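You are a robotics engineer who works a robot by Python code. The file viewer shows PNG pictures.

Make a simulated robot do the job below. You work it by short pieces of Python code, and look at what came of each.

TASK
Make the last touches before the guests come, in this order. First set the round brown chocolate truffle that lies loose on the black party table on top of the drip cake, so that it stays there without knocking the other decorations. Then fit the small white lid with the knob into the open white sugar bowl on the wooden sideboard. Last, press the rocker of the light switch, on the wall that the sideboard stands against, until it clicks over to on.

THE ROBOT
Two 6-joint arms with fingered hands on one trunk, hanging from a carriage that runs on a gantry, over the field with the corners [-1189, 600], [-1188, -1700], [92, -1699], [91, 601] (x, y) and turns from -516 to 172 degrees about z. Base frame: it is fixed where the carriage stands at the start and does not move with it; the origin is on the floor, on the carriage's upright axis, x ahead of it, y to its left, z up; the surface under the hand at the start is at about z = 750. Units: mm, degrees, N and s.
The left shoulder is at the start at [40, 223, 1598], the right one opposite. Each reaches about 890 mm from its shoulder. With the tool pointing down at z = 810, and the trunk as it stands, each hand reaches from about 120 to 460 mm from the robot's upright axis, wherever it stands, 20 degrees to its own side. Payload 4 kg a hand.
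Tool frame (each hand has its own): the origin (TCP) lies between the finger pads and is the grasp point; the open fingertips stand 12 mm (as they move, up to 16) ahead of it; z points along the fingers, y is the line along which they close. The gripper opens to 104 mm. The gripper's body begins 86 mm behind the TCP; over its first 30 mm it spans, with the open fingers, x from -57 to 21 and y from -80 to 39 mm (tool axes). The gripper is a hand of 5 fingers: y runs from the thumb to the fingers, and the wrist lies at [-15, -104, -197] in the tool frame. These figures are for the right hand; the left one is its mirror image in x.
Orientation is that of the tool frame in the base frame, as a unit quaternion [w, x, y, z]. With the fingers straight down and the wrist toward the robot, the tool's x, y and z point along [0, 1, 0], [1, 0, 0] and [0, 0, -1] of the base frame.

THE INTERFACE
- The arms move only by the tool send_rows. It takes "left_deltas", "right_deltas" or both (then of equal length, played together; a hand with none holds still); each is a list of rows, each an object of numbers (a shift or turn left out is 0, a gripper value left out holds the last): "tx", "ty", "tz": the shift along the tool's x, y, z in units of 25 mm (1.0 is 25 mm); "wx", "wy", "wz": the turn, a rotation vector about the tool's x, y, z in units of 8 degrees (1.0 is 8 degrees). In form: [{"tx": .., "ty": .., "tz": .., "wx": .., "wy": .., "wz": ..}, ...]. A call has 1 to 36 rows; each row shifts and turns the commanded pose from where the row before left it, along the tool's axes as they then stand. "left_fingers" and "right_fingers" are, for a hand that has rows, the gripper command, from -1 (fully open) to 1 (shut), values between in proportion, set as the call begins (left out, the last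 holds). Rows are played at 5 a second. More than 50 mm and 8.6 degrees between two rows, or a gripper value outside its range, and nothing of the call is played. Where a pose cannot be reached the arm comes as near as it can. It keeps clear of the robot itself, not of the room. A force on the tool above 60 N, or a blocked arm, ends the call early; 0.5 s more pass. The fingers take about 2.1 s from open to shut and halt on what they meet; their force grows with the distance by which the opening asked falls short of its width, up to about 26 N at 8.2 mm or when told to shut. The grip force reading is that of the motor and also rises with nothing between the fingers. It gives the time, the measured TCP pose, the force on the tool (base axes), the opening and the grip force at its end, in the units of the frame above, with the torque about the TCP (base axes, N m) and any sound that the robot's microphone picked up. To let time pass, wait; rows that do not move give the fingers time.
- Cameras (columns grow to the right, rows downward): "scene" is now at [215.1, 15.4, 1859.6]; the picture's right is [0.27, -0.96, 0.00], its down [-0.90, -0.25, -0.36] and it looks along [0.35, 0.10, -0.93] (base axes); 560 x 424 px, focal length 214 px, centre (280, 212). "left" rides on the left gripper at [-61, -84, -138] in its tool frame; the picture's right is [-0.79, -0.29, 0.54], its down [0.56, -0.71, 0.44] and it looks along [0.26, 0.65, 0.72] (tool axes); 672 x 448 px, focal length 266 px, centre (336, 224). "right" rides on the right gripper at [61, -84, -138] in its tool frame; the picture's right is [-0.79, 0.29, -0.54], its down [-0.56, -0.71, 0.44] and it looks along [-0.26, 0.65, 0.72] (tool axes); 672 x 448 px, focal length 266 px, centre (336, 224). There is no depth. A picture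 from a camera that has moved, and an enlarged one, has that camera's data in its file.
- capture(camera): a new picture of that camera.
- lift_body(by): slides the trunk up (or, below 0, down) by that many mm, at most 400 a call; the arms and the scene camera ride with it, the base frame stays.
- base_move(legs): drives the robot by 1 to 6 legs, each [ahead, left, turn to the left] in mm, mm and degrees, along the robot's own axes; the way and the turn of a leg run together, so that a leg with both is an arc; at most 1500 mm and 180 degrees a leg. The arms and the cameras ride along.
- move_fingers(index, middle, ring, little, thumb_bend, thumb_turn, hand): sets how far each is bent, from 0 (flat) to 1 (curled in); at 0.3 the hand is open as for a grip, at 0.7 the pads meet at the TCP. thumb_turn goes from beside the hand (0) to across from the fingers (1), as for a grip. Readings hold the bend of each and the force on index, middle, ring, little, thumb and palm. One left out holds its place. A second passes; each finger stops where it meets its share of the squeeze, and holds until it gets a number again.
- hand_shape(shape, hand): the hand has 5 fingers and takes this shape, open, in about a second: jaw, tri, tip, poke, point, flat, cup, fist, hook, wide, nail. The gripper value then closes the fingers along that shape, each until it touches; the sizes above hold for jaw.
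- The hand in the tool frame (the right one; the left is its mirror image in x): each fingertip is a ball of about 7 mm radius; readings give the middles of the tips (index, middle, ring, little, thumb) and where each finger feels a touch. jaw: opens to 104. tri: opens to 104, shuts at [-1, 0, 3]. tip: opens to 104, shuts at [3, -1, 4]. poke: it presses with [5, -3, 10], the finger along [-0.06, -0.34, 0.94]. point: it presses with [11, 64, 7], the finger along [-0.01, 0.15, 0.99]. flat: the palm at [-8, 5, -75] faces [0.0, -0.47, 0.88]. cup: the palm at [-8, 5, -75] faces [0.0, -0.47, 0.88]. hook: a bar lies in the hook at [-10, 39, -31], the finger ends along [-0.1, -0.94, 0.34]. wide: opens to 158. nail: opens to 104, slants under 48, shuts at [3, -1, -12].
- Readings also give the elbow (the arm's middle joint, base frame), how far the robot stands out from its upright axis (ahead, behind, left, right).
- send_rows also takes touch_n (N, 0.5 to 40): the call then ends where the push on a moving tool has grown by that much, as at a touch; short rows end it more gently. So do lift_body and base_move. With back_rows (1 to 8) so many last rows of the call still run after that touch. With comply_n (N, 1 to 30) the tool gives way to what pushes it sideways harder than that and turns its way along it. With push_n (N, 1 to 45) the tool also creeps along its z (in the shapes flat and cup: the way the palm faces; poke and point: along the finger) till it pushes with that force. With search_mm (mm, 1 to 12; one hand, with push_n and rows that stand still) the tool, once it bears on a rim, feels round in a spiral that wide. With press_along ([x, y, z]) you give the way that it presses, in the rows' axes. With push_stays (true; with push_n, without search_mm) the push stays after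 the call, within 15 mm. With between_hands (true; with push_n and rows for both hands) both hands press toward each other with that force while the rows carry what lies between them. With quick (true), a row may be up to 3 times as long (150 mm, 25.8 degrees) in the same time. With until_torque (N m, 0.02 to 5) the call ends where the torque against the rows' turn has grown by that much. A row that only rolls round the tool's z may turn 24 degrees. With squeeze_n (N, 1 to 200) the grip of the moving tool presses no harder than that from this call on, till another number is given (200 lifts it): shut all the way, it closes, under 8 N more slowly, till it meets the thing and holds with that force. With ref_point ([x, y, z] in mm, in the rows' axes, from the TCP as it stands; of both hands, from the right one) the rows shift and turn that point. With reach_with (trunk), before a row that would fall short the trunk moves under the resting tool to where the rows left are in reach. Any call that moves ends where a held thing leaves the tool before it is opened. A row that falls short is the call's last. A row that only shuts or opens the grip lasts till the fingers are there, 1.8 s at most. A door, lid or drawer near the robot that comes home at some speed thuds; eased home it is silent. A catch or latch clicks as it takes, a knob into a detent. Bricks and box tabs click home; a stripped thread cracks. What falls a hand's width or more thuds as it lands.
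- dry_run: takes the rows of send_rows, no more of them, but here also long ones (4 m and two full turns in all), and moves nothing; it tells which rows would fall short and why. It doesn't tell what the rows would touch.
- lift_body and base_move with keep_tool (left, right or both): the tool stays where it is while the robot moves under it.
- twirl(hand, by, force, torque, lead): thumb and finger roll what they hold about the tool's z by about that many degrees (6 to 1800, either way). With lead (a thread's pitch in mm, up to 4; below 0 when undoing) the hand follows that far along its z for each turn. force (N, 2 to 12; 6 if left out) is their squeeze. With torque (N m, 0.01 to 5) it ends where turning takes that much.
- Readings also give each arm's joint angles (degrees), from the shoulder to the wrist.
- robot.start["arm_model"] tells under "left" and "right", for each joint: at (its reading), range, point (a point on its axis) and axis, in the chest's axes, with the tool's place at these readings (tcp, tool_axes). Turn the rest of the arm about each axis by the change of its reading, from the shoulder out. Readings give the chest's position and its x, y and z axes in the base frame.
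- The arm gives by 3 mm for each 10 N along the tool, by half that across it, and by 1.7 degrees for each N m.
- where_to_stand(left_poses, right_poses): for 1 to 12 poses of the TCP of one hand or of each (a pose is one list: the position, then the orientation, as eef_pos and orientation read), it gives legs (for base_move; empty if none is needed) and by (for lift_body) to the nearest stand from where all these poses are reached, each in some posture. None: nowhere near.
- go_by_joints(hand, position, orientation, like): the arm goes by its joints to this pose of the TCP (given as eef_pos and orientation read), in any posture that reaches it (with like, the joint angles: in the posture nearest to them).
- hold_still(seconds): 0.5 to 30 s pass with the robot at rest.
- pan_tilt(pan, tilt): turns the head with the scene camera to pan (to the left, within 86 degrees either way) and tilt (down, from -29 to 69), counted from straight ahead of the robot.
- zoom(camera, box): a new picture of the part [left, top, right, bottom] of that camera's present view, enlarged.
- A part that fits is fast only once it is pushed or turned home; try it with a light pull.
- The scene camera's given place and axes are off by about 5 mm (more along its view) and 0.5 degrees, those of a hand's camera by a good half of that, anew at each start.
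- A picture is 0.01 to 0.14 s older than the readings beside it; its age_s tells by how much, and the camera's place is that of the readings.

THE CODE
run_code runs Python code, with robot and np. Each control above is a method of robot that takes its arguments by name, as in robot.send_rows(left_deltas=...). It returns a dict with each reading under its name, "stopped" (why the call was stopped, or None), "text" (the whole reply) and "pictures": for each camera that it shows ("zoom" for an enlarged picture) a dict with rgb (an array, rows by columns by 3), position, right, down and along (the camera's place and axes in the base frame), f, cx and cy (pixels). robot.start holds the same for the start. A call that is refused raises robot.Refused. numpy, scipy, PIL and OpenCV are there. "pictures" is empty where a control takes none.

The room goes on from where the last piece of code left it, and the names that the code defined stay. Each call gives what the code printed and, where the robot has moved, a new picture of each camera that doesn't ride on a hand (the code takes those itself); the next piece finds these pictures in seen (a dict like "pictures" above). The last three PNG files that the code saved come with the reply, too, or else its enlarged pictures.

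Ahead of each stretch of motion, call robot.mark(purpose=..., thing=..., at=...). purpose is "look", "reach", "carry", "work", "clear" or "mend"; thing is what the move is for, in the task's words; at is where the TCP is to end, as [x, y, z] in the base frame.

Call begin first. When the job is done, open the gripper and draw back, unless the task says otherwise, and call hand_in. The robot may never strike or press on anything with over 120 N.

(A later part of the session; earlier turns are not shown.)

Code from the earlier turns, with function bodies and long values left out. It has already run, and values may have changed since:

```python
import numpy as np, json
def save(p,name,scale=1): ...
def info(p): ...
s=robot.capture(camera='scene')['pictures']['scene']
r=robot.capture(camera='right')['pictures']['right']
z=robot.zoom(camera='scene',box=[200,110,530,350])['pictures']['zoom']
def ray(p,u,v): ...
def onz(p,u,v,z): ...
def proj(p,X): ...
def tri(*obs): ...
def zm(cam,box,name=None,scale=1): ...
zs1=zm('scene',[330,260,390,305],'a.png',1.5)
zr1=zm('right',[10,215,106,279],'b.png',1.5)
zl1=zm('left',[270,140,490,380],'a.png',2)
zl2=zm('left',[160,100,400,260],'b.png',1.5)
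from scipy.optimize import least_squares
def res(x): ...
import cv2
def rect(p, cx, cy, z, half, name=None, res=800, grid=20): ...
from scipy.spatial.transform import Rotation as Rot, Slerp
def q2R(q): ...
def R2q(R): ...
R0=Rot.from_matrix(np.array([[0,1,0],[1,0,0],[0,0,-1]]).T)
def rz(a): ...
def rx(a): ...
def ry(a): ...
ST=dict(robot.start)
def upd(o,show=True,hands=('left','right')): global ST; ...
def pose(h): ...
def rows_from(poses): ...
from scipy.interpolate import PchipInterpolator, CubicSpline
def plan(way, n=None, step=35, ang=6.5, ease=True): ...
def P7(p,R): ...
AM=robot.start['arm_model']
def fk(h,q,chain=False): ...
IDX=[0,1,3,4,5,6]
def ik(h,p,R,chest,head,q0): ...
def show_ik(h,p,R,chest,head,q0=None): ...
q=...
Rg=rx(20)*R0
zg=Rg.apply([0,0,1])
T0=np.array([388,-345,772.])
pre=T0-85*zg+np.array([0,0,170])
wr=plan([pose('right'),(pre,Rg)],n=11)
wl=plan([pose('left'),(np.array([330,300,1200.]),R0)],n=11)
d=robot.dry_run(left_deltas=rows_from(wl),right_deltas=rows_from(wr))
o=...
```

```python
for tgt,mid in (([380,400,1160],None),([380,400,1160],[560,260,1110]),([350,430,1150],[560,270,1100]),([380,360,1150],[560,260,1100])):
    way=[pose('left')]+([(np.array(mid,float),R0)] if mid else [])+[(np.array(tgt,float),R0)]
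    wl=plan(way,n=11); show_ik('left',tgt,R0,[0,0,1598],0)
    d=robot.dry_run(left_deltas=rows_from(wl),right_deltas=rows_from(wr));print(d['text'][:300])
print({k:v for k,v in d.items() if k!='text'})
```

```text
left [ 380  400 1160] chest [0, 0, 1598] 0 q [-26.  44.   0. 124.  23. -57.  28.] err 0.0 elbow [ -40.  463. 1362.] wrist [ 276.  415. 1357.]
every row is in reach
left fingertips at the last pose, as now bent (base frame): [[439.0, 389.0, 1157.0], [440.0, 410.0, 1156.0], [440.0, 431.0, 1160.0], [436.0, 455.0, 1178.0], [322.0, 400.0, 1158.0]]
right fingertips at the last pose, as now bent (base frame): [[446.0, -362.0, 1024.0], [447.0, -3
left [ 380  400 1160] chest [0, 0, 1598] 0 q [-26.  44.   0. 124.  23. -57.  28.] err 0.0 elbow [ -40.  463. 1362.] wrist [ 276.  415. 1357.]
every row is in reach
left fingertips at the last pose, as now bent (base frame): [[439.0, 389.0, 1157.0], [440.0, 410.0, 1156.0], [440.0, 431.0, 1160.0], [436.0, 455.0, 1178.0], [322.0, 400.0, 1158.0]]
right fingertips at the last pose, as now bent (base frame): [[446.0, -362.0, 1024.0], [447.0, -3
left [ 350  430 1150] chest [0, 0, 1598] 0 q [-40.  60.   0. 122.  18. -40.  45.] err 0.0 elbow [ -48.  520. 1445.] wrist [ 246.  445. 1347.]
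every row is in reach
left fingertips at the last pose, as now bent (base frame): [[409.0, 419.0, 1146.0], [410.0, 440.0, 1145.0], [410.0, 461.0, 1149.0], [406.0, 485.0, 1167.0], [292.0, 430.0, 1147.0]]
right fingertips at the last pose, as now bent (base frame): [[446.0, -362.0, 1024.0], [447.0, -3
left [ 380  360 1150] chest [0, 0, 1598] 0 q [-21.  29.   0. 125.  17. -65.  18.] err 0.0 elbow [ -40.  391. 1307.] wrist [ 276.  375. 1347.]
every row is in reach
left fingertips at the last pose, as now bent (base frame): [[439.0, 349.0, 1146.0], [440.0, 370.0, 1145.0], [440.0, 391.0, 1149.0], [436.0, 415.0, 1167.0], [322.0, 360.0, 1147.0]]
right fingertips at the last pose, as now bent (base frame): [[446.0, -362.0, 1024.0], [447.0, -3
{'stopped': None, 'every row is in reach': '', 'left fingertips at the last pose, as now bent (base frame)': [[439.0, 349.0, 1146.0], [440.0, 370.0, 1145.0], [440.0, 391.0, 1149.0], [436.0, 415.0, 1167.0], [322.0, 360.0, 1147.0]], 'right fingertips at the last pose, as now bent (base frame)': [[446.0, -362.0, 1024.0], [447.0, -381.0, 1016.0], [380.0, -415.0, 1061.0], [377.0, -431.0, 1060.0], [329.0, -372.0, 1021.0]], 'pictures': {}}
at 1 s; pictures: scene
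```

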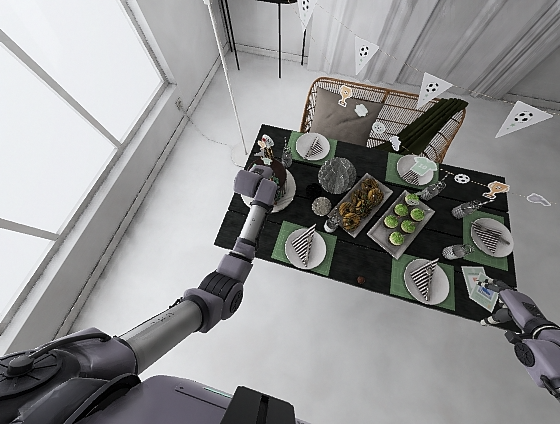

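```python
wl=plan([pose('left'),(np.array([370,380,1160.]),R0)],n=11)
d=robot.dry_run(left_deltas=rows_from(wl),right_deltas=rows_from(wr));print(d['text'][:100])
if 'every row is in reach' in d['text']:
    o=upd(robot.send_rows(left_deltas=rows_from(wl),right_deltas=rows_from(wr),right_fingers=-0.25))
    print(o['right_fingertips'],o['right_bend'])
    l2=robot.capture(camera='left')['pictures']['left']; r2=robot.capture(camera='right')['pictures']['right']
    zs4=zm('scene',[225,125,315,215],'a.png',2)
    save(l2,'b.png',1.5);save(r2,'c.png',1.5)
```

```text
every row is in reach
left fingertips at the last pose, as now bent (base frame): [[429.0, 369.0, 11
t 3.6 stopped None base [1.1, -0.3, -0.0] chest [0.4, -0.5, 1597.6]
  left [372.0, 379.6, 1160.6] [0.0, 0.707, 0.707, 0.0] F [0.6, 0.0, -0.1] w 103.7 ff [0.1, 0.0, 0.1, 0.1, 0.1, 0.0] j [-25.7, 39.2, 0.0, 126.7, 19.5, -60.0, 25.9]
  right [388.6, -372.6, 1023.5] [-0.122, 0.696, 0.697, 0.124] F [0.4, 0.1, -0.1] w 66.0 ff [0.1, 0.1, 0.0, 0.0, 0.0, 0.0] j [-16.7, 31.0, 0.0, 97.3, 50.7, -41.8, -0.2]
[[8.6, 40.1, 4.1], [-10.0, 39.8, 4.5], [-25.7, -7.4, -55.4], [-42.9, -10.2, -60.8], [-0.7, -39.9, 3.2]] [0.45, 0.45, 0.95, 0.96, 0.45, 0.99]
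at 4 s; pictures: scene, a.png, b.png, c.png
```

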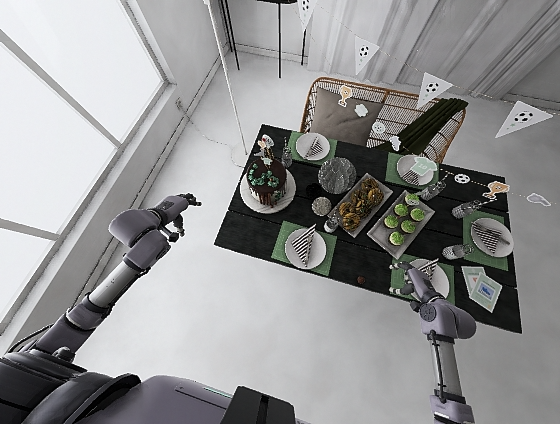

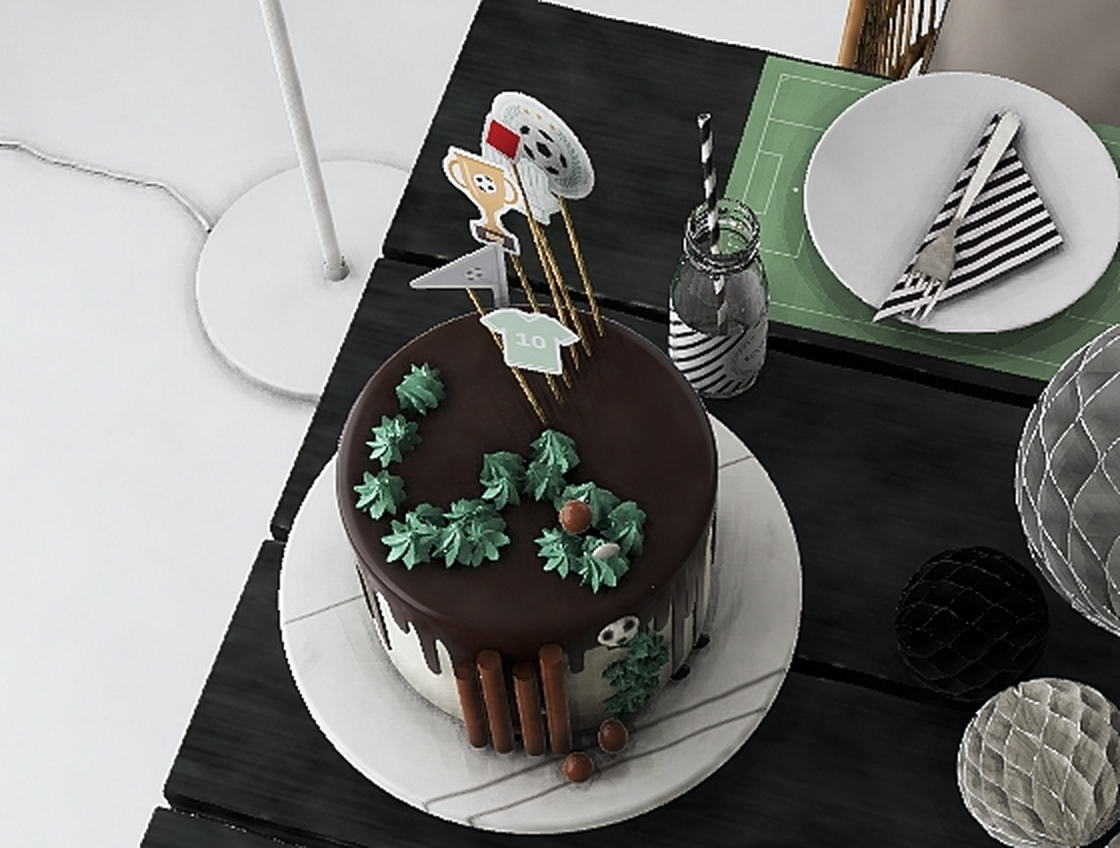

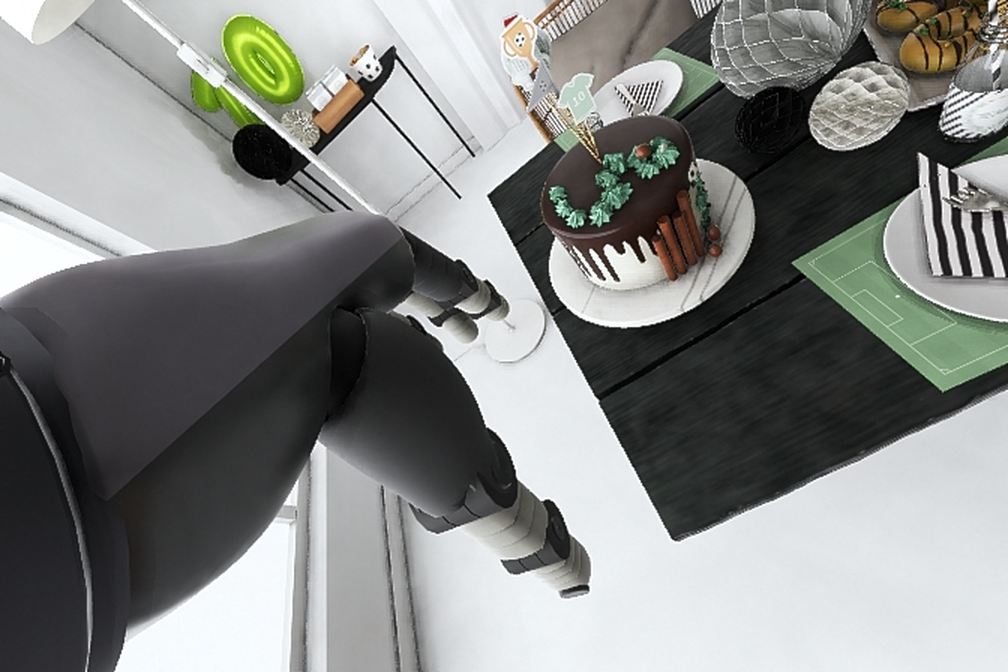

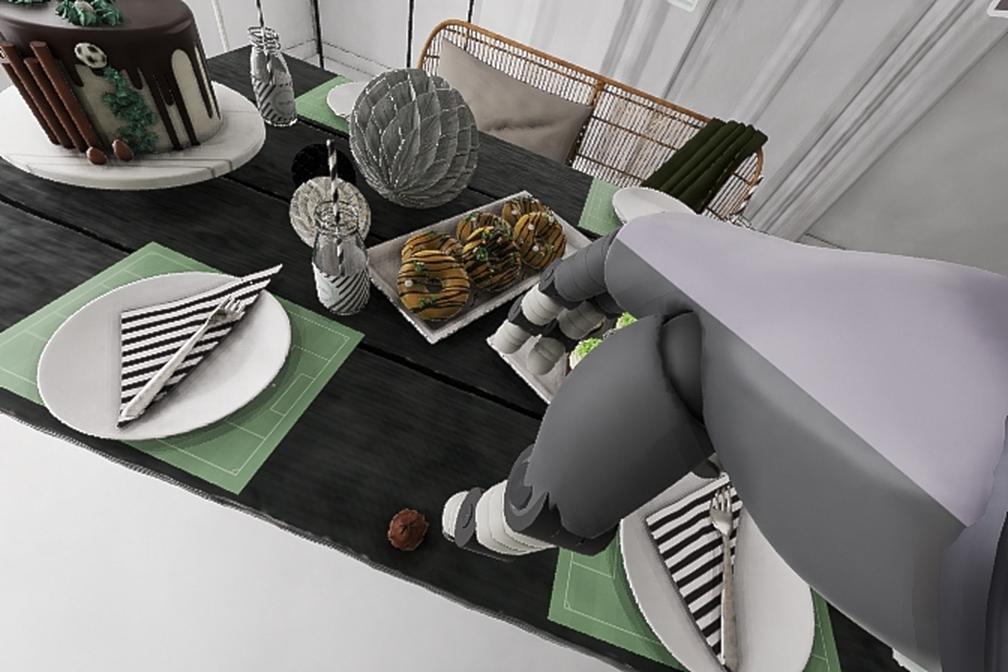

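```python
zl3=zm('left',[300,0,520,190],'a.png',2)
zr3=zm('right',[0,0,180,130],'b.png',1.5)
zr4=zm('right',[236,329,308,377],'c.png',1.5)
```

```text
at 4 s; pictures: a.png, b.png, c.png
```

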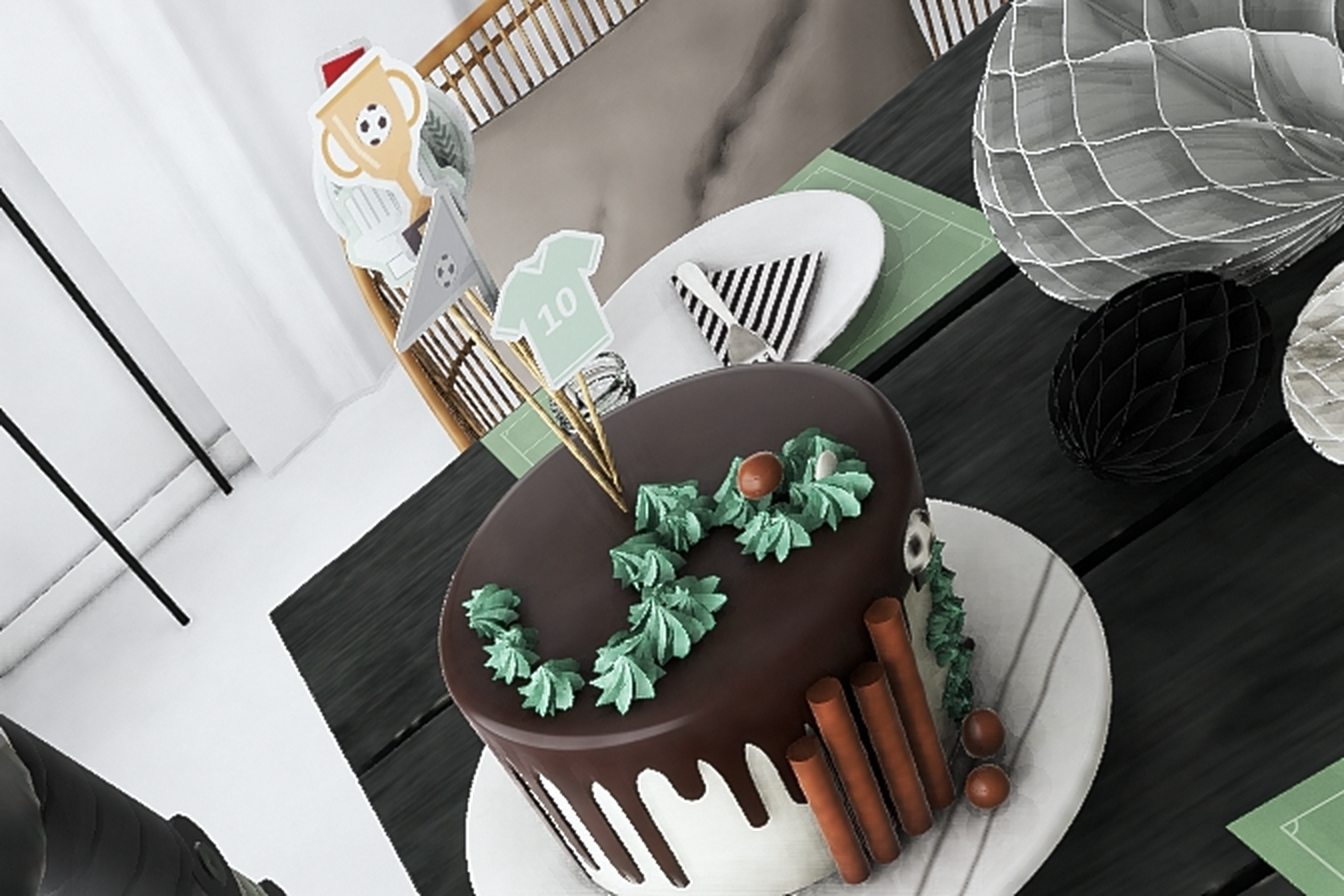

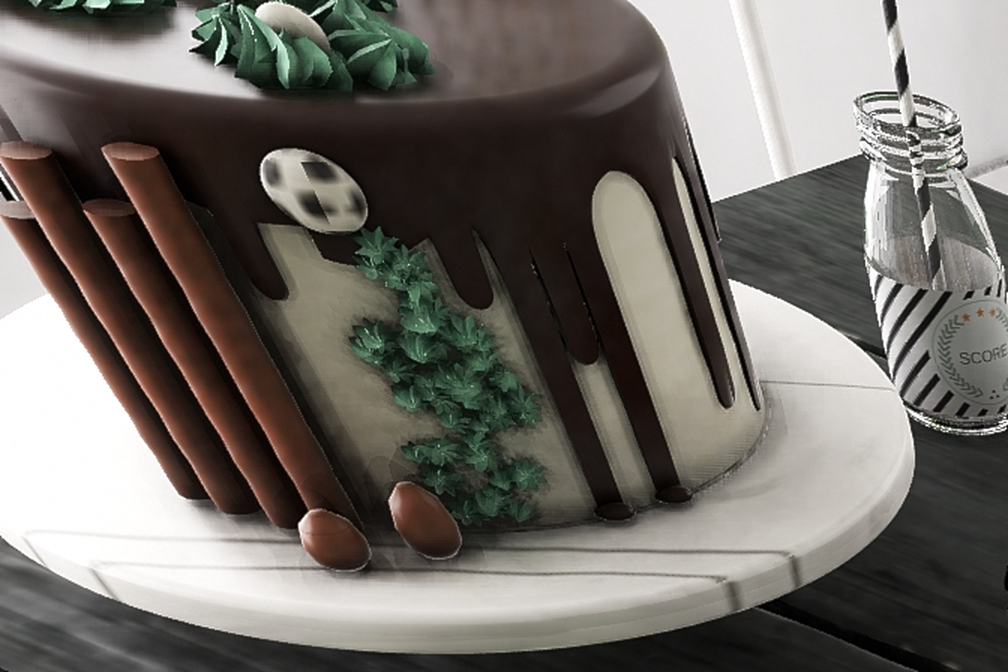

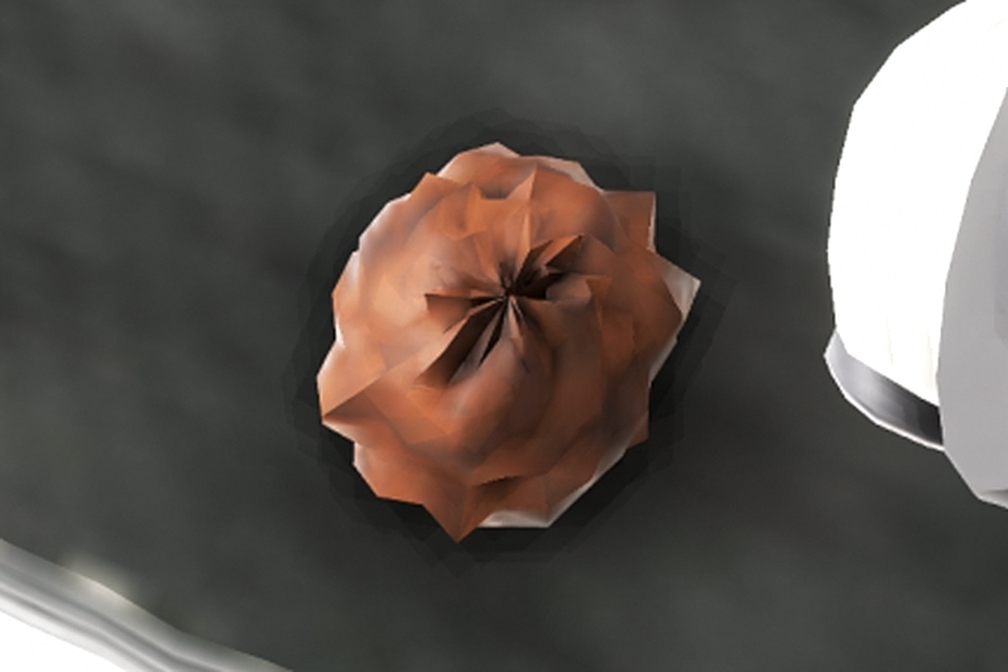

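```python
def S4(u,v): return (zs4,u/2,v/2)
def L3(u,v): return (zl3,u/2,v/2)
def R3(u,v): return (zr3,u/1.5,v/1.5)
print('truffle pole',tri((zs1,450/1.5,279/1.5),(zr1,443/1.5,292/1.5),(zr4,510/1.5,293/1.5)),tri((zr1,443/1.5,292/1.5),(zr4,510/1.5,293/1.5)))
print('truffle c',tri((zs1,437/1.5,284/1.5),(zr1,468/1.5,338/1.5),(zr4,502/1.5,340/1.5)),tri((zr1,468/1.5,338/1.5),(zr4,502/1.5,340/1.5)))
print('ball',tri(S4(574,516),L3(760,475),(zl1,593/2,378/2)))
print('white',tri(S4(606,550),L3(826,463),(zl1,665/2,380/2),R3(292,26)))
print('plate ball',tri(S4(578,767),L3(987,786),(zl1,880/2,650/2),R3(335,540)))
print('stick top',tri(S4(552,651),L3(884,610),(zl1,722/2,563/2),R3(130,151)))
print('shirt 10',tri(S4(531,342),L3(558,312)))
print('shirt R sleeve',tri(S4(579,339),L3(603,236)),'L sleeve',tri(S4(481,320),L3(492,335)),'bottom R',tri(S4(562,374),L3(611,338)))
print('flag ball',tri(S4(475,275),L3(445,268)),'flag tip',tri(S4(411,285),L3(396,350)),'flag top',tri(S4(502,243),L3(438,186)))
print('trophy ball',tri(S4(485,185),L3(373,124)))
print('red',tri(S4(502,139),L3(345,66),(zl2,200/1.5,160/1.5)))
print('stick base',tri(S4(548,426),L3(627,511),(zl1,490/2,330/2)))
print('mat corner',tri((z,141,197),(zl1,1146/2,680/2),L3(1227,826),(r2,155/1.5,241/1.5)))
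print('mat corner2',tri((z,232,224),(r,107/1.5,186/1.5),(r2,365/1.5,334/1.5)))
print('mat corner3',tri((z,322,320),(r,220/1.5,468/1.5),(r2,548/1.5,620/1.5)))
rect(zs4,734,230,935,140,'a.png');rect(zl3,734,230,935,140,'b.png')
```

```text
truffle pole (array([ 388.6, -344.4,  790.8]), [1.9, 1.3, 0.6]) (array([ 389.4, -344.6,  791.4]), [0.3, 0.3])
truffle c (array([ 387.9, -344.9,  776.8]), [1.9, 1.5, 0.4]) (array([ 388.8, -345. ,  777.2]), [0.6, 0.6])
ball (array([695.2, 190. , 967.8]), [2.0, 1.1, 0.9])
white (array([685.5, 170.3, 960.3]), [1.8, 1.2, 1.5, 1.1])
plate ball (array([622.9, 172.6, 822.9]), [0.6, 0.6, 1.0, 1.5])
stick top (array([635.9, 186. , 932.6]), [1.7, 1.6, 1.0, 0.9])
shirt 10 (array([ 737.3,  220.8, 1048. ]), [1.6, 1.6])
shirt R sleeve (array([ 738.2,  196.9, 1058.3]), [1.6, 1.6]) L sleeve (array([ 736. ,  244.3, 1058.4]), [1.7, 1.7]) bottom R (array([ 738.8,  207.3, 1025.3]), [1.0, 1.0])
flag ball (array([ 741.5,  246.7, 1085.1]), [1.6, 1.6]) flag tip (array([ 732. ,  275.1, 1079.3]), [1.8, 1.8]) flag top (array([ 749. ,  235. , 1103.7]), [1.1, 1.1])
trophy ball (array([ 758.2,  243.1, 1129. ]), [2.0, 2.0])
red (array([ 777.4,  239. , 1138.9]), [3.0, 1.7, 2.2])
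stick base (array([756.1, 224.5, 946.3]), [0.3, 0.2, 0.3])
mat corner (array([587.2,  99.8, 752.2]), [4.4, 1.1, 0.8, 3.9])
mat corner2 (array([ 574.3, -197.8,  757.5]), [2.9, 0.9, 2.1])
mat corner3 (array([ 366.9, -489.6,  763.1]), [3.8, 3.8, 0.1])
at 4 s; pictures: a.png, b.png
```

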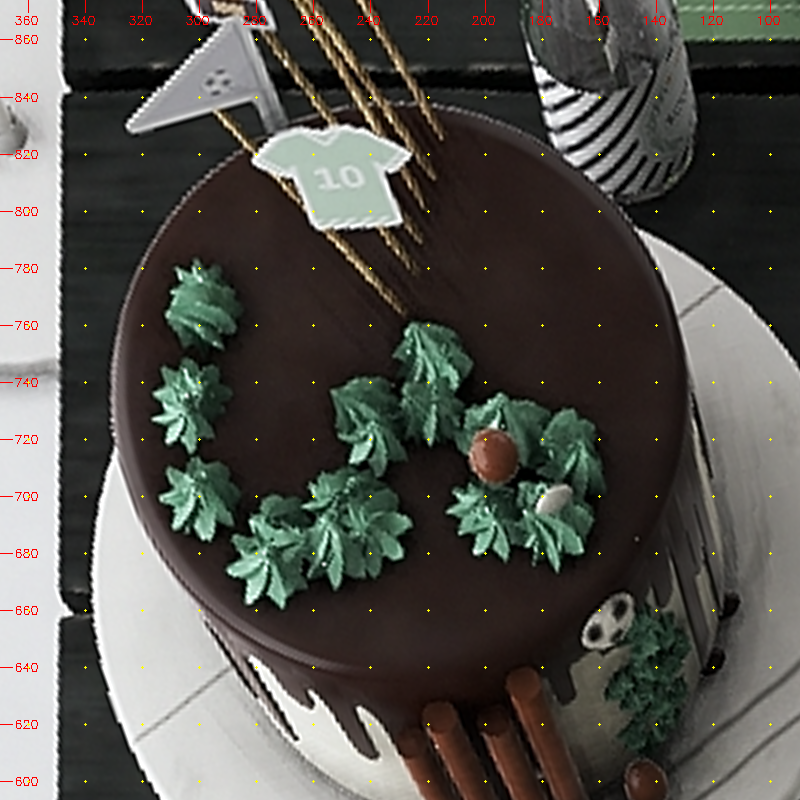

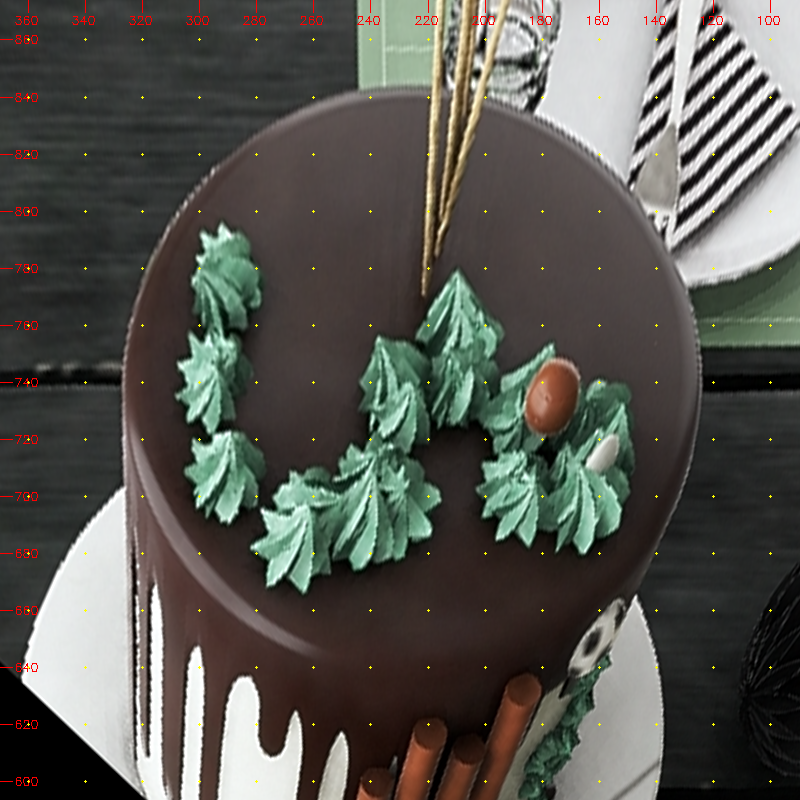

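```python
robot.mark(purpose='reach',thing='chocolate truffle',at=[388.5,-345,778.5])
o=upd(robot.lift_body(by=-170))
r3=robot.capture(camera='right')['pictures']['right']
u,v=proj(r3,[388.5,-345,776]);print(u,v)
zr5=zm('right',[u-60,v-40,u+60,v+40],'b.png',1.5);save(r3,'a.png',1.5)
print(proj(zr5,[388.5,-345,776])*1.5,proj(zr5,[389.4,-344.6,791.4])*1.5)
```

```text
t 6.3 stopped None base [1.1, -0.3, -0.0] chest [0.3, 0.7, 1427.5]
  left [370.1, 379.9, 989.4] [0.0, 0.707, 0.707, 0.0] F [-0.5, -0.5, 0.1] w 103.7 ff [0.0, 0.1, 0.0, 0.0, 0.1, 0.0] j [-25.7, 39.0, 0.0, 126.7, 19.5, -60.0, 25.8]
  right [389.0, -373.5, 854.3] [-0.122, 0.696, 0.697, 0.124] F [0.7, 0.0, 0.2] w 66.0 ff [0.0, 0.0, 0.0, 0.1, 0.1, 0.1] j [-16.6, 30.9, 0.0, 97.3, 50.6, -41.9, -0.2]
282.2653149464904 308.0771469024036
[503.63023592 335.82377916] [517.31374099 267.97066791]
at 6 s; pictures: scene, b.png, a.png
```

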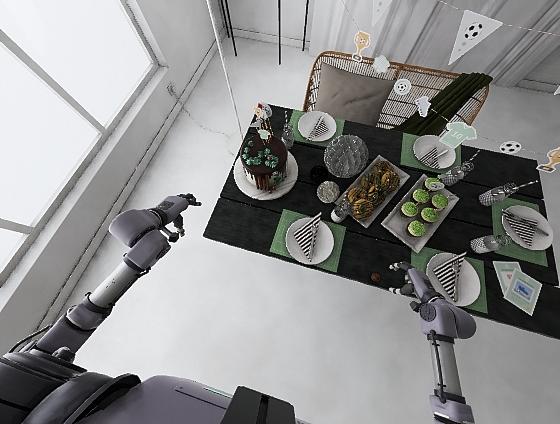

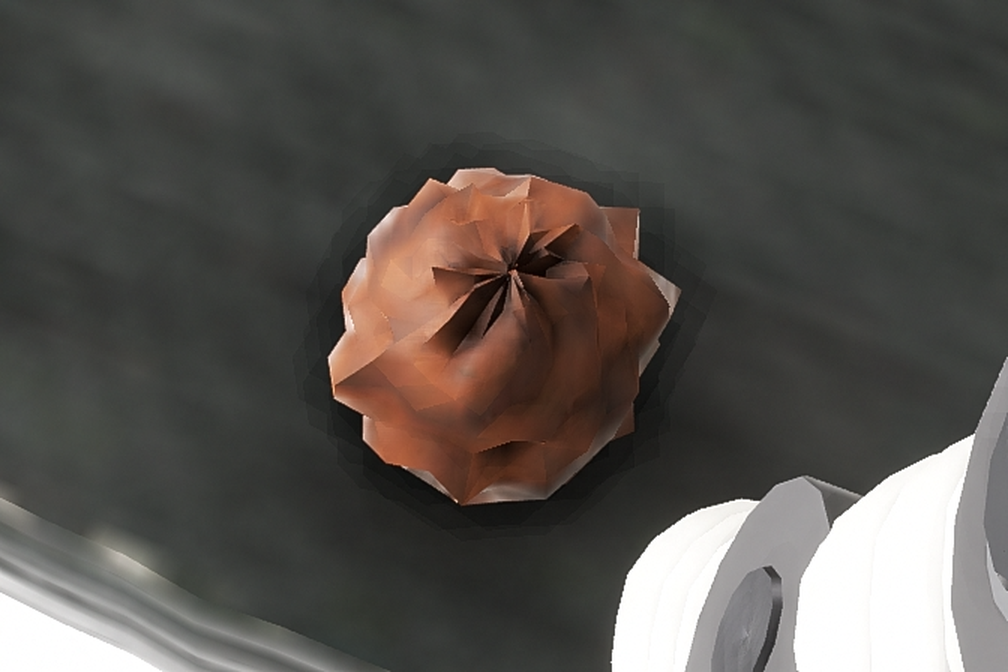

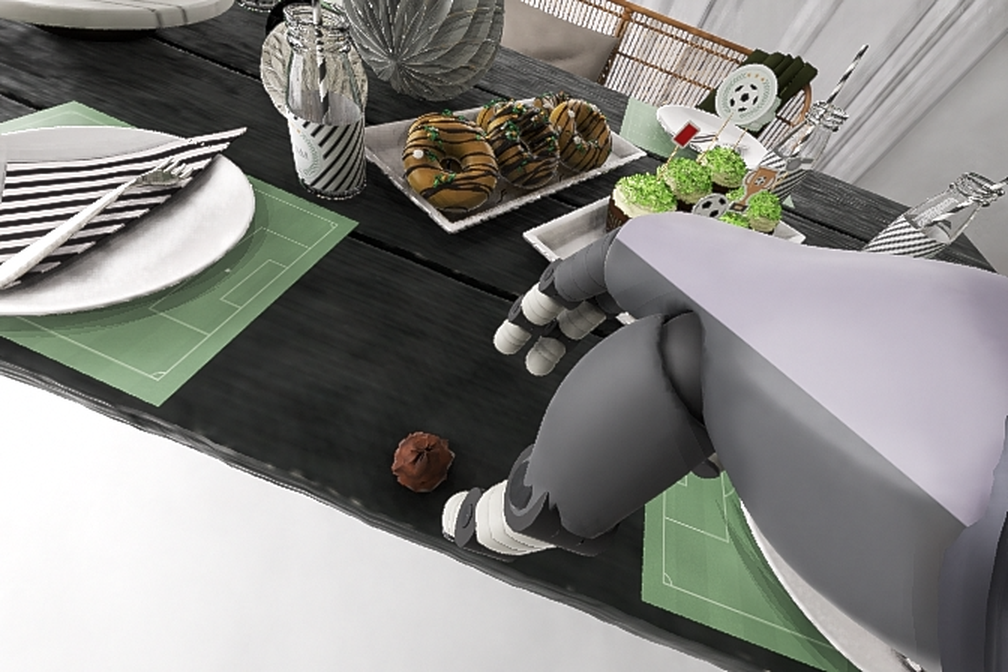

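```python
print(tri((r2,240/1.5,494/1.5),(r3,160/1.5,405/1.5)),tri((r,107/1.5,186/1.5),(r2,365/1.5,334/1.5),(r3,358/1.5,224/1.5)))
G=np.array([388.3,-345,778.0])
w=plan([pose('right'),(G,Rg)],n=7)
o=upd(robot.send_rows(right_deltas=rows_from(w)),hands=['right'])
r4=robot.capture(camera='right')['pictures']['right']
zr6=zm('right',[250,170,430,390],'a.png',1.5)
```

```text
(array([ 367.8, -194. ,  760.3]), [0.1, 0.1]) (array([ 576.6, -197.1,  755.4]), [1.0, 1.3, 0.9])
t 8.2 stopped None base [1.1, -0.3, -0.0] chest [0.2, 0.7, 1427.5]
  right [388.3, -345.3, 777.0] [-0.122, 0.695, 0.697, 0.125] F [-0.8, 0.2, -0.8] w 66.0 ff [0.0, 0.0, 0.1, 0.1, 0.0, 0.0] j [-10.8, 21.1, 0.0, 82.5, 51.6, -37.9, -14.2]
at 8 s; pictures: scene, a.png
```

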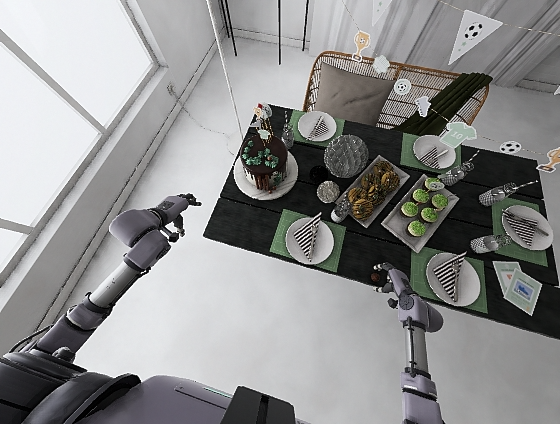

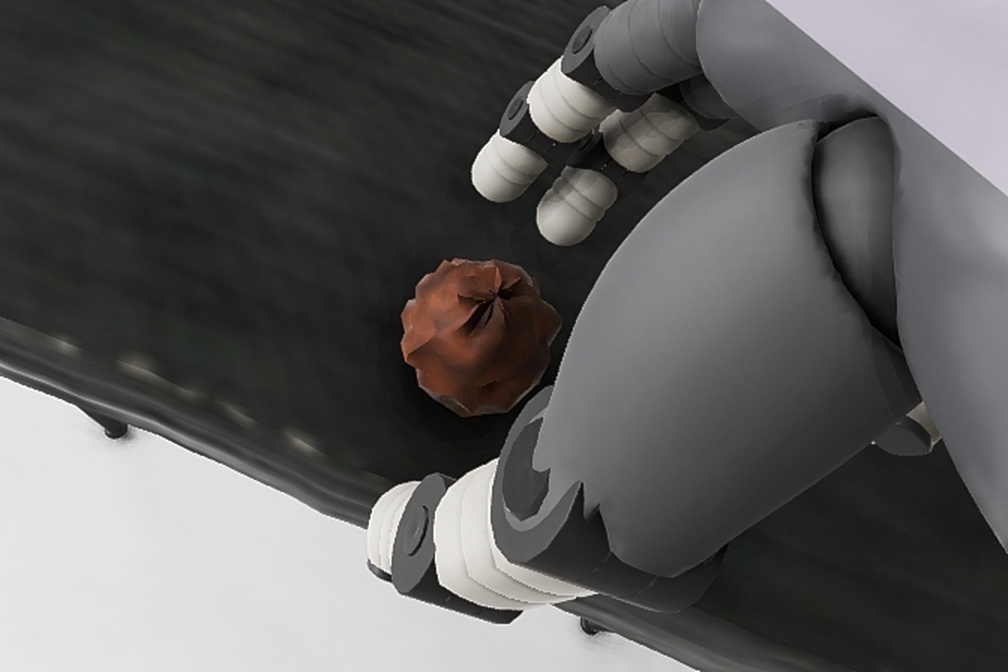

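```python
o=upd(robot.send_rows(right_deltas=[{}],right_fingers=1,squeeze_n=6),hands=['right'])
print(o['text'])
zr7=zm('right',[250,170,430,390],'a.png',1.5)
```

```text
t 10.3 stopped None base [1.1, -0.3, -0.0] chest [0.2, 0.8, 1427.5]
  right [388.1, -345.3, 777.3] [-0.123, 0.696, 0.697, 0.124] F [-0.1, 0.4, 0.7] w 21.5 ff [2.0, 2.4, 0.1, 0.0, 3.9, 0.0] j [-10.8, 21.1, 0.0, 82.6, 51.5, -38.0, -14.0]
clock: 10.3
left_eef_pos: [370.1, 380.0, 989.0]
left_orientation: [0.0, 0.707, 0.707, 0.0]
left_ft_force: [0.2, -0.4, 0.6]
left_mean force: [-0.1, 0.0, 0.04]
left_ft_torque: [0.0, 0.03, -0.01]
left_width: 103.7
left_gripper_force: 0.0
left_shape: jaw
left_bend: [0.3, 0.3, 0.3, 0.3, 0.3, 0.98]
left_finger forces: [0.1, 0.0, 0.0, 0.0, 0.1, 0.0]
left_fingertips: [[-11.2, 57.9, 2.5], [9.5, 58.6, 4.1], [30.7, 58.9, 0.7], [54.6, 55.4, -17.5], [0.6, -58.8, 1.7]]
left_joint angles: [-25.7, 38.9, 0.0, 126.6, 19.5, -60.0, 25.7]
left_elbow: [-52.2, 435.7, 1174.3]
right_eef_pos: [388.1, -345.3, 777.3]
right_orientation: [-0.123, 0.696, 0.697, 0.124]
right_ft_force: [-0.1, 0.4, 0.7]
right_mean force: [0.17, -0.01, 0.19]
right_ft_torque: [0.01, -0.01, 0.01]
right_width: 21.5
right_gripper_force: 6.4
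right_shape: tri
right_bend: [0.63, 0.63, 0.96, 0.97, 0.6, 1.0]
right_finger forces: [2.0, 2.4, 0.1, 0.0, 3.9, 0.0]
right_fingertips: [[6.5, 15.5, 3.9], [-9.7, 17.4, 3.9], [-26.5, -6.9, -56.1], [-42.2, -9.8, -63.0], [-0.6, -20.7, 3.4]]
right_touch: [[3.0, 11.9, 6.7], [-7.9, 11.1, 3.6], -, -, [-2.2, -17.6, 6.3]]
right_joint angles: [-10.8, 21.1, 0.0, 82.6, 51.5, -38.0, -14.0]
right_elbow: [11.0, -348.0, 1106.4]
right joints allow a turn about the tool's z of: [170.0, -70.0]
trunk travel left (down, up): [-601.0, 199.0]
robot x, y, heading: [1.1, -0.3, -0.0]
stands out: [447.0, 119.0, 517.0, 480.0]
chest position: [0.2, 0.8, 1427.5]
chest axes: [[1.0, 0.0, 0.0], [0.0, 1.0, 0.0], [0.0, 0.0, 1.0]]
head pan, tilt: [15.6, 68.8]
at 10 s; pictures: scene, a.png
```

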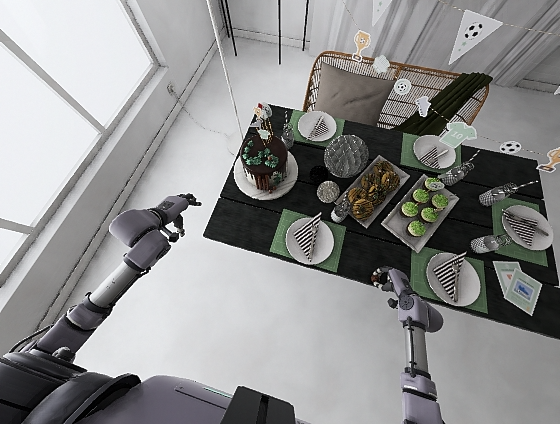

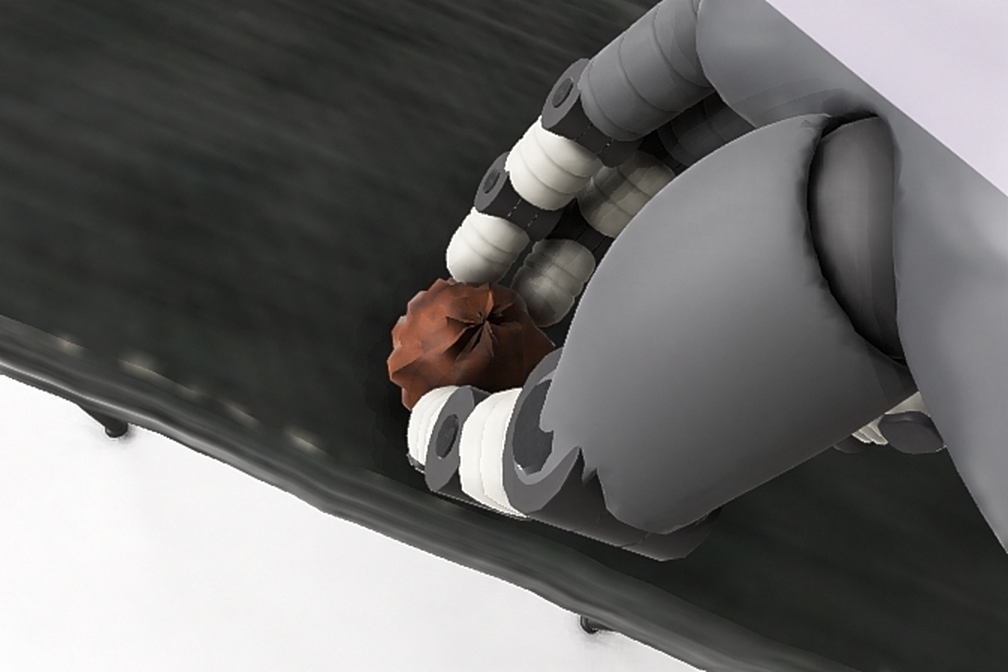

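```python
Rp=rz(15)*Rg
robot.mark(purpose='carry',thing='chocolate truffle',at=[770,174,965])
w=plan([pose('right'),(np.array([390,-345,830.]),Rg),(np.array([450,-310,950.]),rz(7)*Rg),(np.array([560,-250,1025.]),Rp)],step=32)
d=robot.dry_run(right_deltas=rows_from(w));print(len(w),d['text'][:100])
if 'every row is in reach' in d['text']:
    o=upd(robot.send_rows(right_deltas=rows_from(w)),hands=['right'])
    print(o['right_touch'],o['right_fingertips'])
    zr8=zm('right',[250,170,430,390],'a.png',1.5)
```

```text
15 every row is in reach
right fingertips at the last pose, as now bent (base frame): [[574.0, -236.0, 
t 13.5 stopped None base [1.1, -0.3, -0.0] chest [0.3, 1.0, 1427.5]
  right [562.3, -248.4, 1024.3] [-0.139, 0.602, 0.779, 0.103] F [0.6, 0.0, -0.3] w 18.3 ff [2.1, 3.0, 0.0, 0.1, 4.3, 0.1] j [19.1, 12.6, 0.0, 96.8, 37.0, -81.9, -2.4]
[[3.5, 12.1, 8.3], [-8.4, 10.7, 4.8], None, None, [-1.9, -16.5, 6.1]] [[7.4, 13.5, 4.0], [-9.8, 15.5, 4.5], [-25.9, -5.3, -65.1], [-42.7, -7.6, -69.8], [-0.6, -20.7, 3.4]]
at 13 s; pictures: scene, a.png
```

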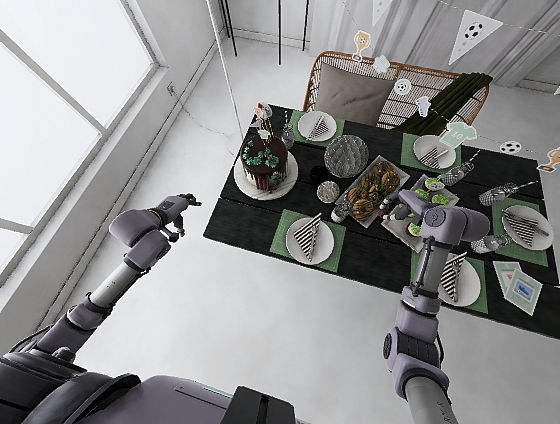

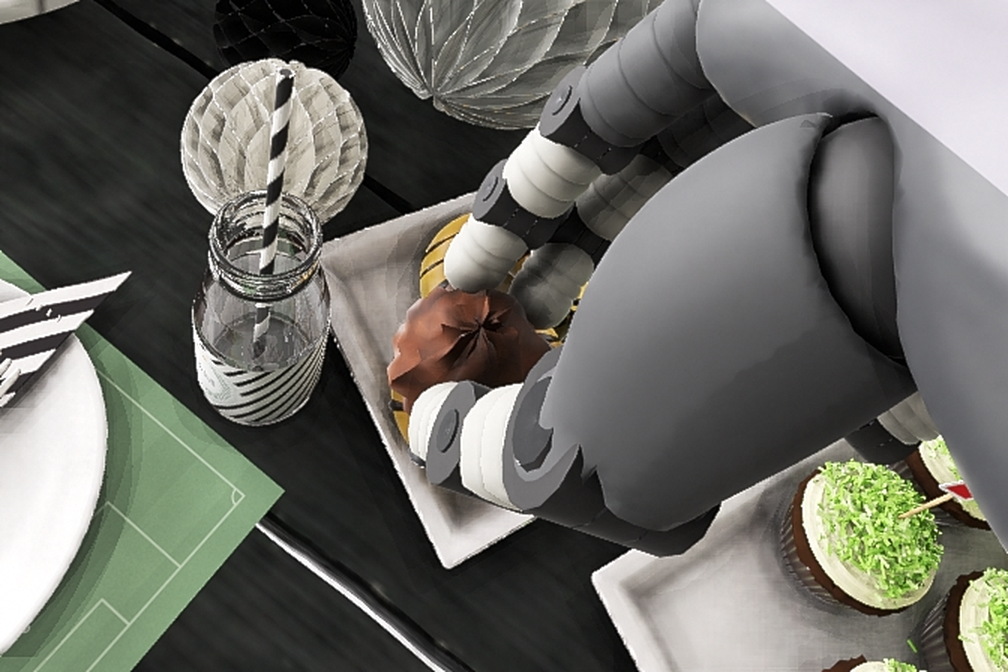

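```python
print('pole',tri((zr1,443/1.5,292/1.5),(zr4,510/1.5,293/1.5),(zr5,513/1.5,272/1.5),(zr6,494/1.5,297/1.5)))
print('c',tri((zr1,468/1.5,338/1.5),(zr4,502/1.5,340/1.5),(zr5,500/1.5,337/1.5),(zr6,479/1.5,338/1.5)))
print('spike',tri((zr1,263/1.5,349/1.5),(zr4,323/1.5,418/1.5),(zr5,333/1.5,390/1.5),(zr6,407/1.5,363/1.5)))
p,R=pose('right')
sc=seen['scene']; u,v=proj(sc,p)
zs5=zm('scene',[u-24,v-18,u+24,v+18],'a.png',1.5)
print(proj(zs5,p)*1.5,[(proj(zs5,p+R.apply(t))*1.5).round() for t in ST['right_fingertips']])
print([(proj(zr8,p+R.apply(t))*1.5).round() for t in ST['right_fingertips']])
```

```text
pole (array([ 390.1, -343.7,  787.4]), [0.9, 0.7, 0.5, 0.8])
c (array([ 389.4, -344.2,  772.3]), [1.5, 0.6, 0.4, 1.3])
spike (array([ 376.8, -331.9,  775.8]), [1.7, 0.6, 0.5, 1.8])
[419.40025925 317.48091404] [array([362., 254.]), array([428., 259.]), array([820., 239.]), array([917., 255.]), array([426., 425.])]
[array([467., 264.]), array([529., 298.]), array([833., 318.]), array([933., 376.]), array([447., 423.])]
at 13 s; pictures: a.png
```

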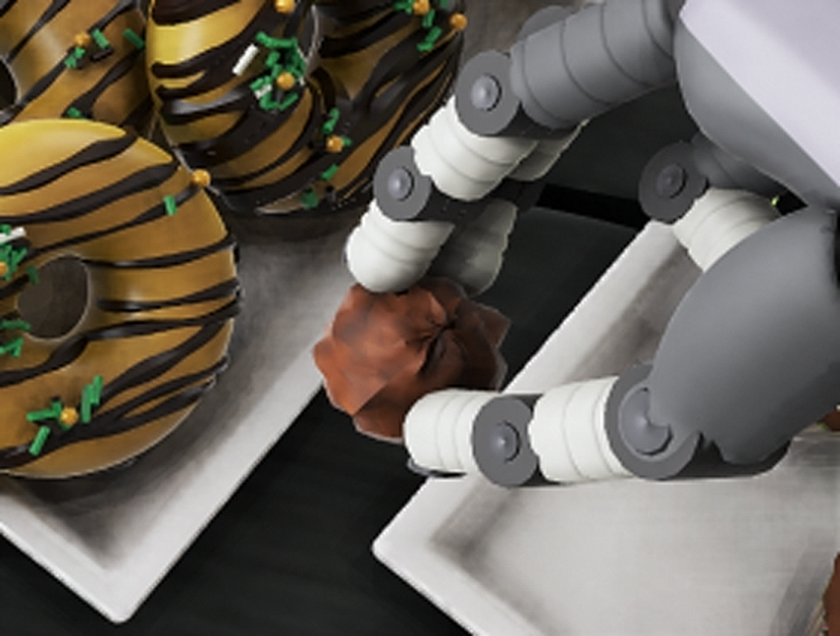

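```python
X,e=tri((zs5,392/1.5,357/1.5),(zr8,468/1.5,368/1.5));print(R.inv().apply(X-p).round(1),e)
X,e=tri((zs5,(440-18)/1.5,331/1.5),(zr8,481/1.5,329/1.5));print('pole',R.inv().apply(X-p).round(1),e)
# shift from before closing, seen in hand camera
for nm,pic,uv in (('before',zr6,(479,338)),('closed',zr7,(468,362)),('lifted',zr8,(466,368))):
    o_,d_=ray(pic,uv[0]/1.5,uv[1]/1.5)
    if nm=='lifted': pp,RR=p,R
    else: pp,RR=np.array([388.2,-345.3,777.2]),Rg
    oo=RR.inv().apply(o_-pp);dd=RR.inv().apply(d_)
    print(nm,[ (oo+dd*(zz-oo[2])/dd[2]).round(1) for zz in (3,6,9,12)])
print(Rg.inv().apply(np.array([389.4,-344.2,772.3])-np.array([388.2,-345.3,777.2])))
```

```text
[-5.3 -2.7 13.1] [0.2, 0.2]
pole [ 2.1 -3.2 -2.4] [0.7, 0.7]
before [array([ 0.1, -1.5,  3. ]), array([-1.2,  0.3,  6. ]), array([-2.5,  2.1,  9. ]), array([-3.8,  4. , 12. ])]
closed [array([ 0.6, -7.6,  3. ]), array([-0.7, -5.9,  6. ]), array([-2. , -4.2,  9. ]), array([-3.3, -2.5, 12. ])]
lifted [array([-0.3, -8.7,  3. ]), array([-1.7, -7. ,  6. ]), array([-3. , -5.4,  9. ]), array([-4.3, -3.8, 12. ])]
[-0.64223682  1.2         4.980716  ]
at 13 s; pictures: none, as the robot has not moved
```

```python
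o=upd(robot.hold_still(seconds=1.0),hands=['right'])
print(o['right_touch'],o['right_fingertips'],o['right_gripper_force'])
zr9=zm('right',[250,170,430,390],'a.png',1.5)
def shift(a,b,box):
    x0,y0,x1,y1=[int(t) for t in box]
    A=cv2.cvtColor(a['rgb'].astype('uint8'),cv2.COLOR_RGB2GRAY).astype('float32');B=cv2.cvtColor(b['rgb'].astype('uint8'),cv2.COLOR_RGB2GRAY).astype('float32')
    k=4
    T=cv2.resize(A[y0:y1,x0:x1],None,fx=k,fy=k,interpolation=cv2.INTER_CUBIC);S=cv2.resize(B[y0-15:y1+15,x0-15:x1+15],None,fx=k,fy=k,interpolation=cv2.INTER_CUBIC)
    m=cv2.matchTemplate(S,T,cv2.TM_CCOEFF_NORMED);_,mx,_,loc=cv2.minMaxLoc(m)
    return np.array(loc)/k-15,round(mx,2)
bx=np.array([440,305,510,370])/1.5
print(shift(zr7,zr8,bx),shift(zr8,zr9,bx))
```

```text
t 14.5 stopped None base [1.1, -0.3, -0.0] chest [0.2, 0.8, 1427.5]
  right [562.0, -248.9, 1024.2] [-0.137, 0.602, 0.779, 0.104] F [0.0, 0.1, 0.3] w 18.3 ff [2.2, 3.0, 0.1, 0.0, 4.3, 0.0] j [19.0, 12.6, 0.0, 96.9, 36.9, -81.8, -2.4]
[[3.2, 10.5, 6.7], [-9.7, 10.2, 5.1], None, None, [-2.1, -16.7, 6.2]] [[7.4, 13.5, 4.0], [-9.8, 15.5, 4.5], [-25.9, -5.3, -65.1], [-42.7, -7.6, -69.8], [-0.6, -20.7, 3.4]] 6.0
(array([-3.  ,  4.75]), 0.94) (array([0., 0.]), 1.0)
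at 14 s; pictures: scene, a.png
```

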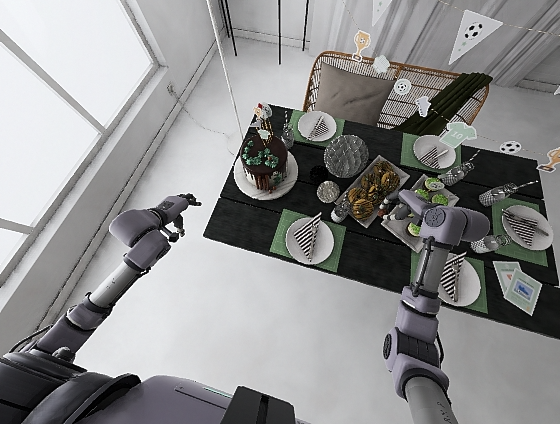

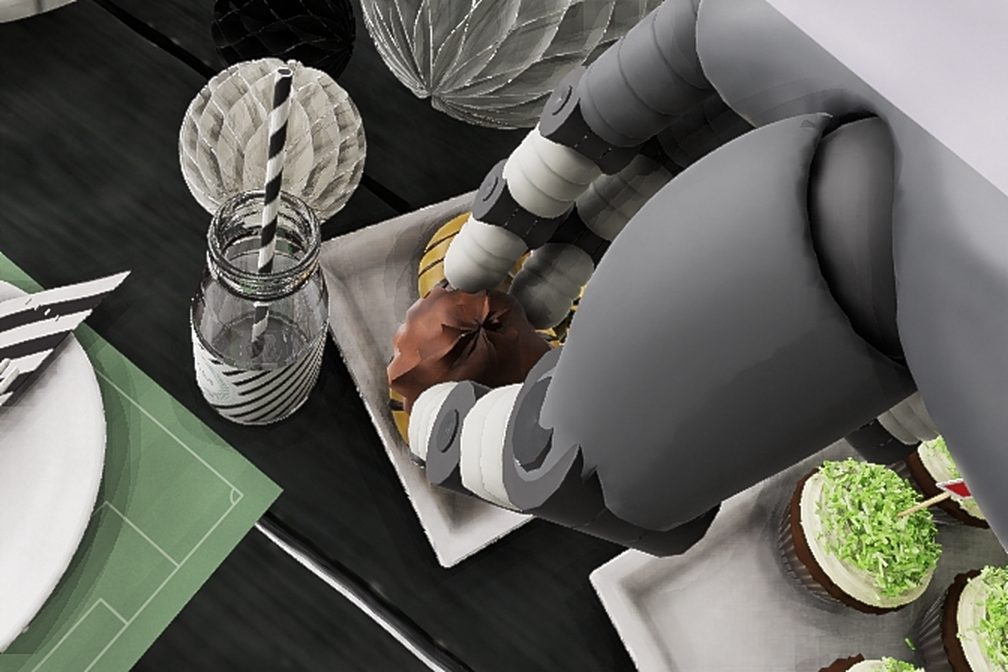

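```python
X,e=tri((zr9,284/1.5,72/1.5),(r2,331/1.5,142/1.5));print('straw',X,e)
if X[2]<975:
    robot.mark(purpose='carry',thing='chocolate truffle',at=[647,131,1024])
    o=upd(robot.base_move(legs=[[85,380,0]]))
    r5=robot.capture(camera='right')['pictures']['right'];save(r5,'a.png',1.5)
    s5=robot.capture(camera='scene')['pictures']['scene'];u,v=proj(s5,[730,200,1000])
    zs6=zm('scene',[u-66,v-55,u+66,v+45],'b.png',2)
```

```text
straw [ 643.5 -130.4  948.7] [0.6, 0.6]
t 17.0 stopped None base [85.3, 382.8, -0.5] chest [86.3, 381.5, 1428.2]
  left [460.2, 758.5, 990.0] [0.001, 0.71, 0.704, 0.0] F [-0.1, 0.6, 0.4] w 103.7 ff [0.0, 0.0, 0.1, 0.1, 0.0, 0.0] j [-25.7, 39.0, 0.0, 126.6, 19.5, -60.0, 25.7]
  right [646.4, 126.7, 1023.9] [-0.138, 0.602, 0.779, 0.105] F [0.6, 1.0, 0.0] w 18.3 ff [2.1, 3.1, 0.0, 0.0, 4.3, 0.0] j [19.2, 12.7, 0.0, 96.6, 37.4, -81.9, -2.8]
at 17 s; pictures: scene, a.png, b.png
```

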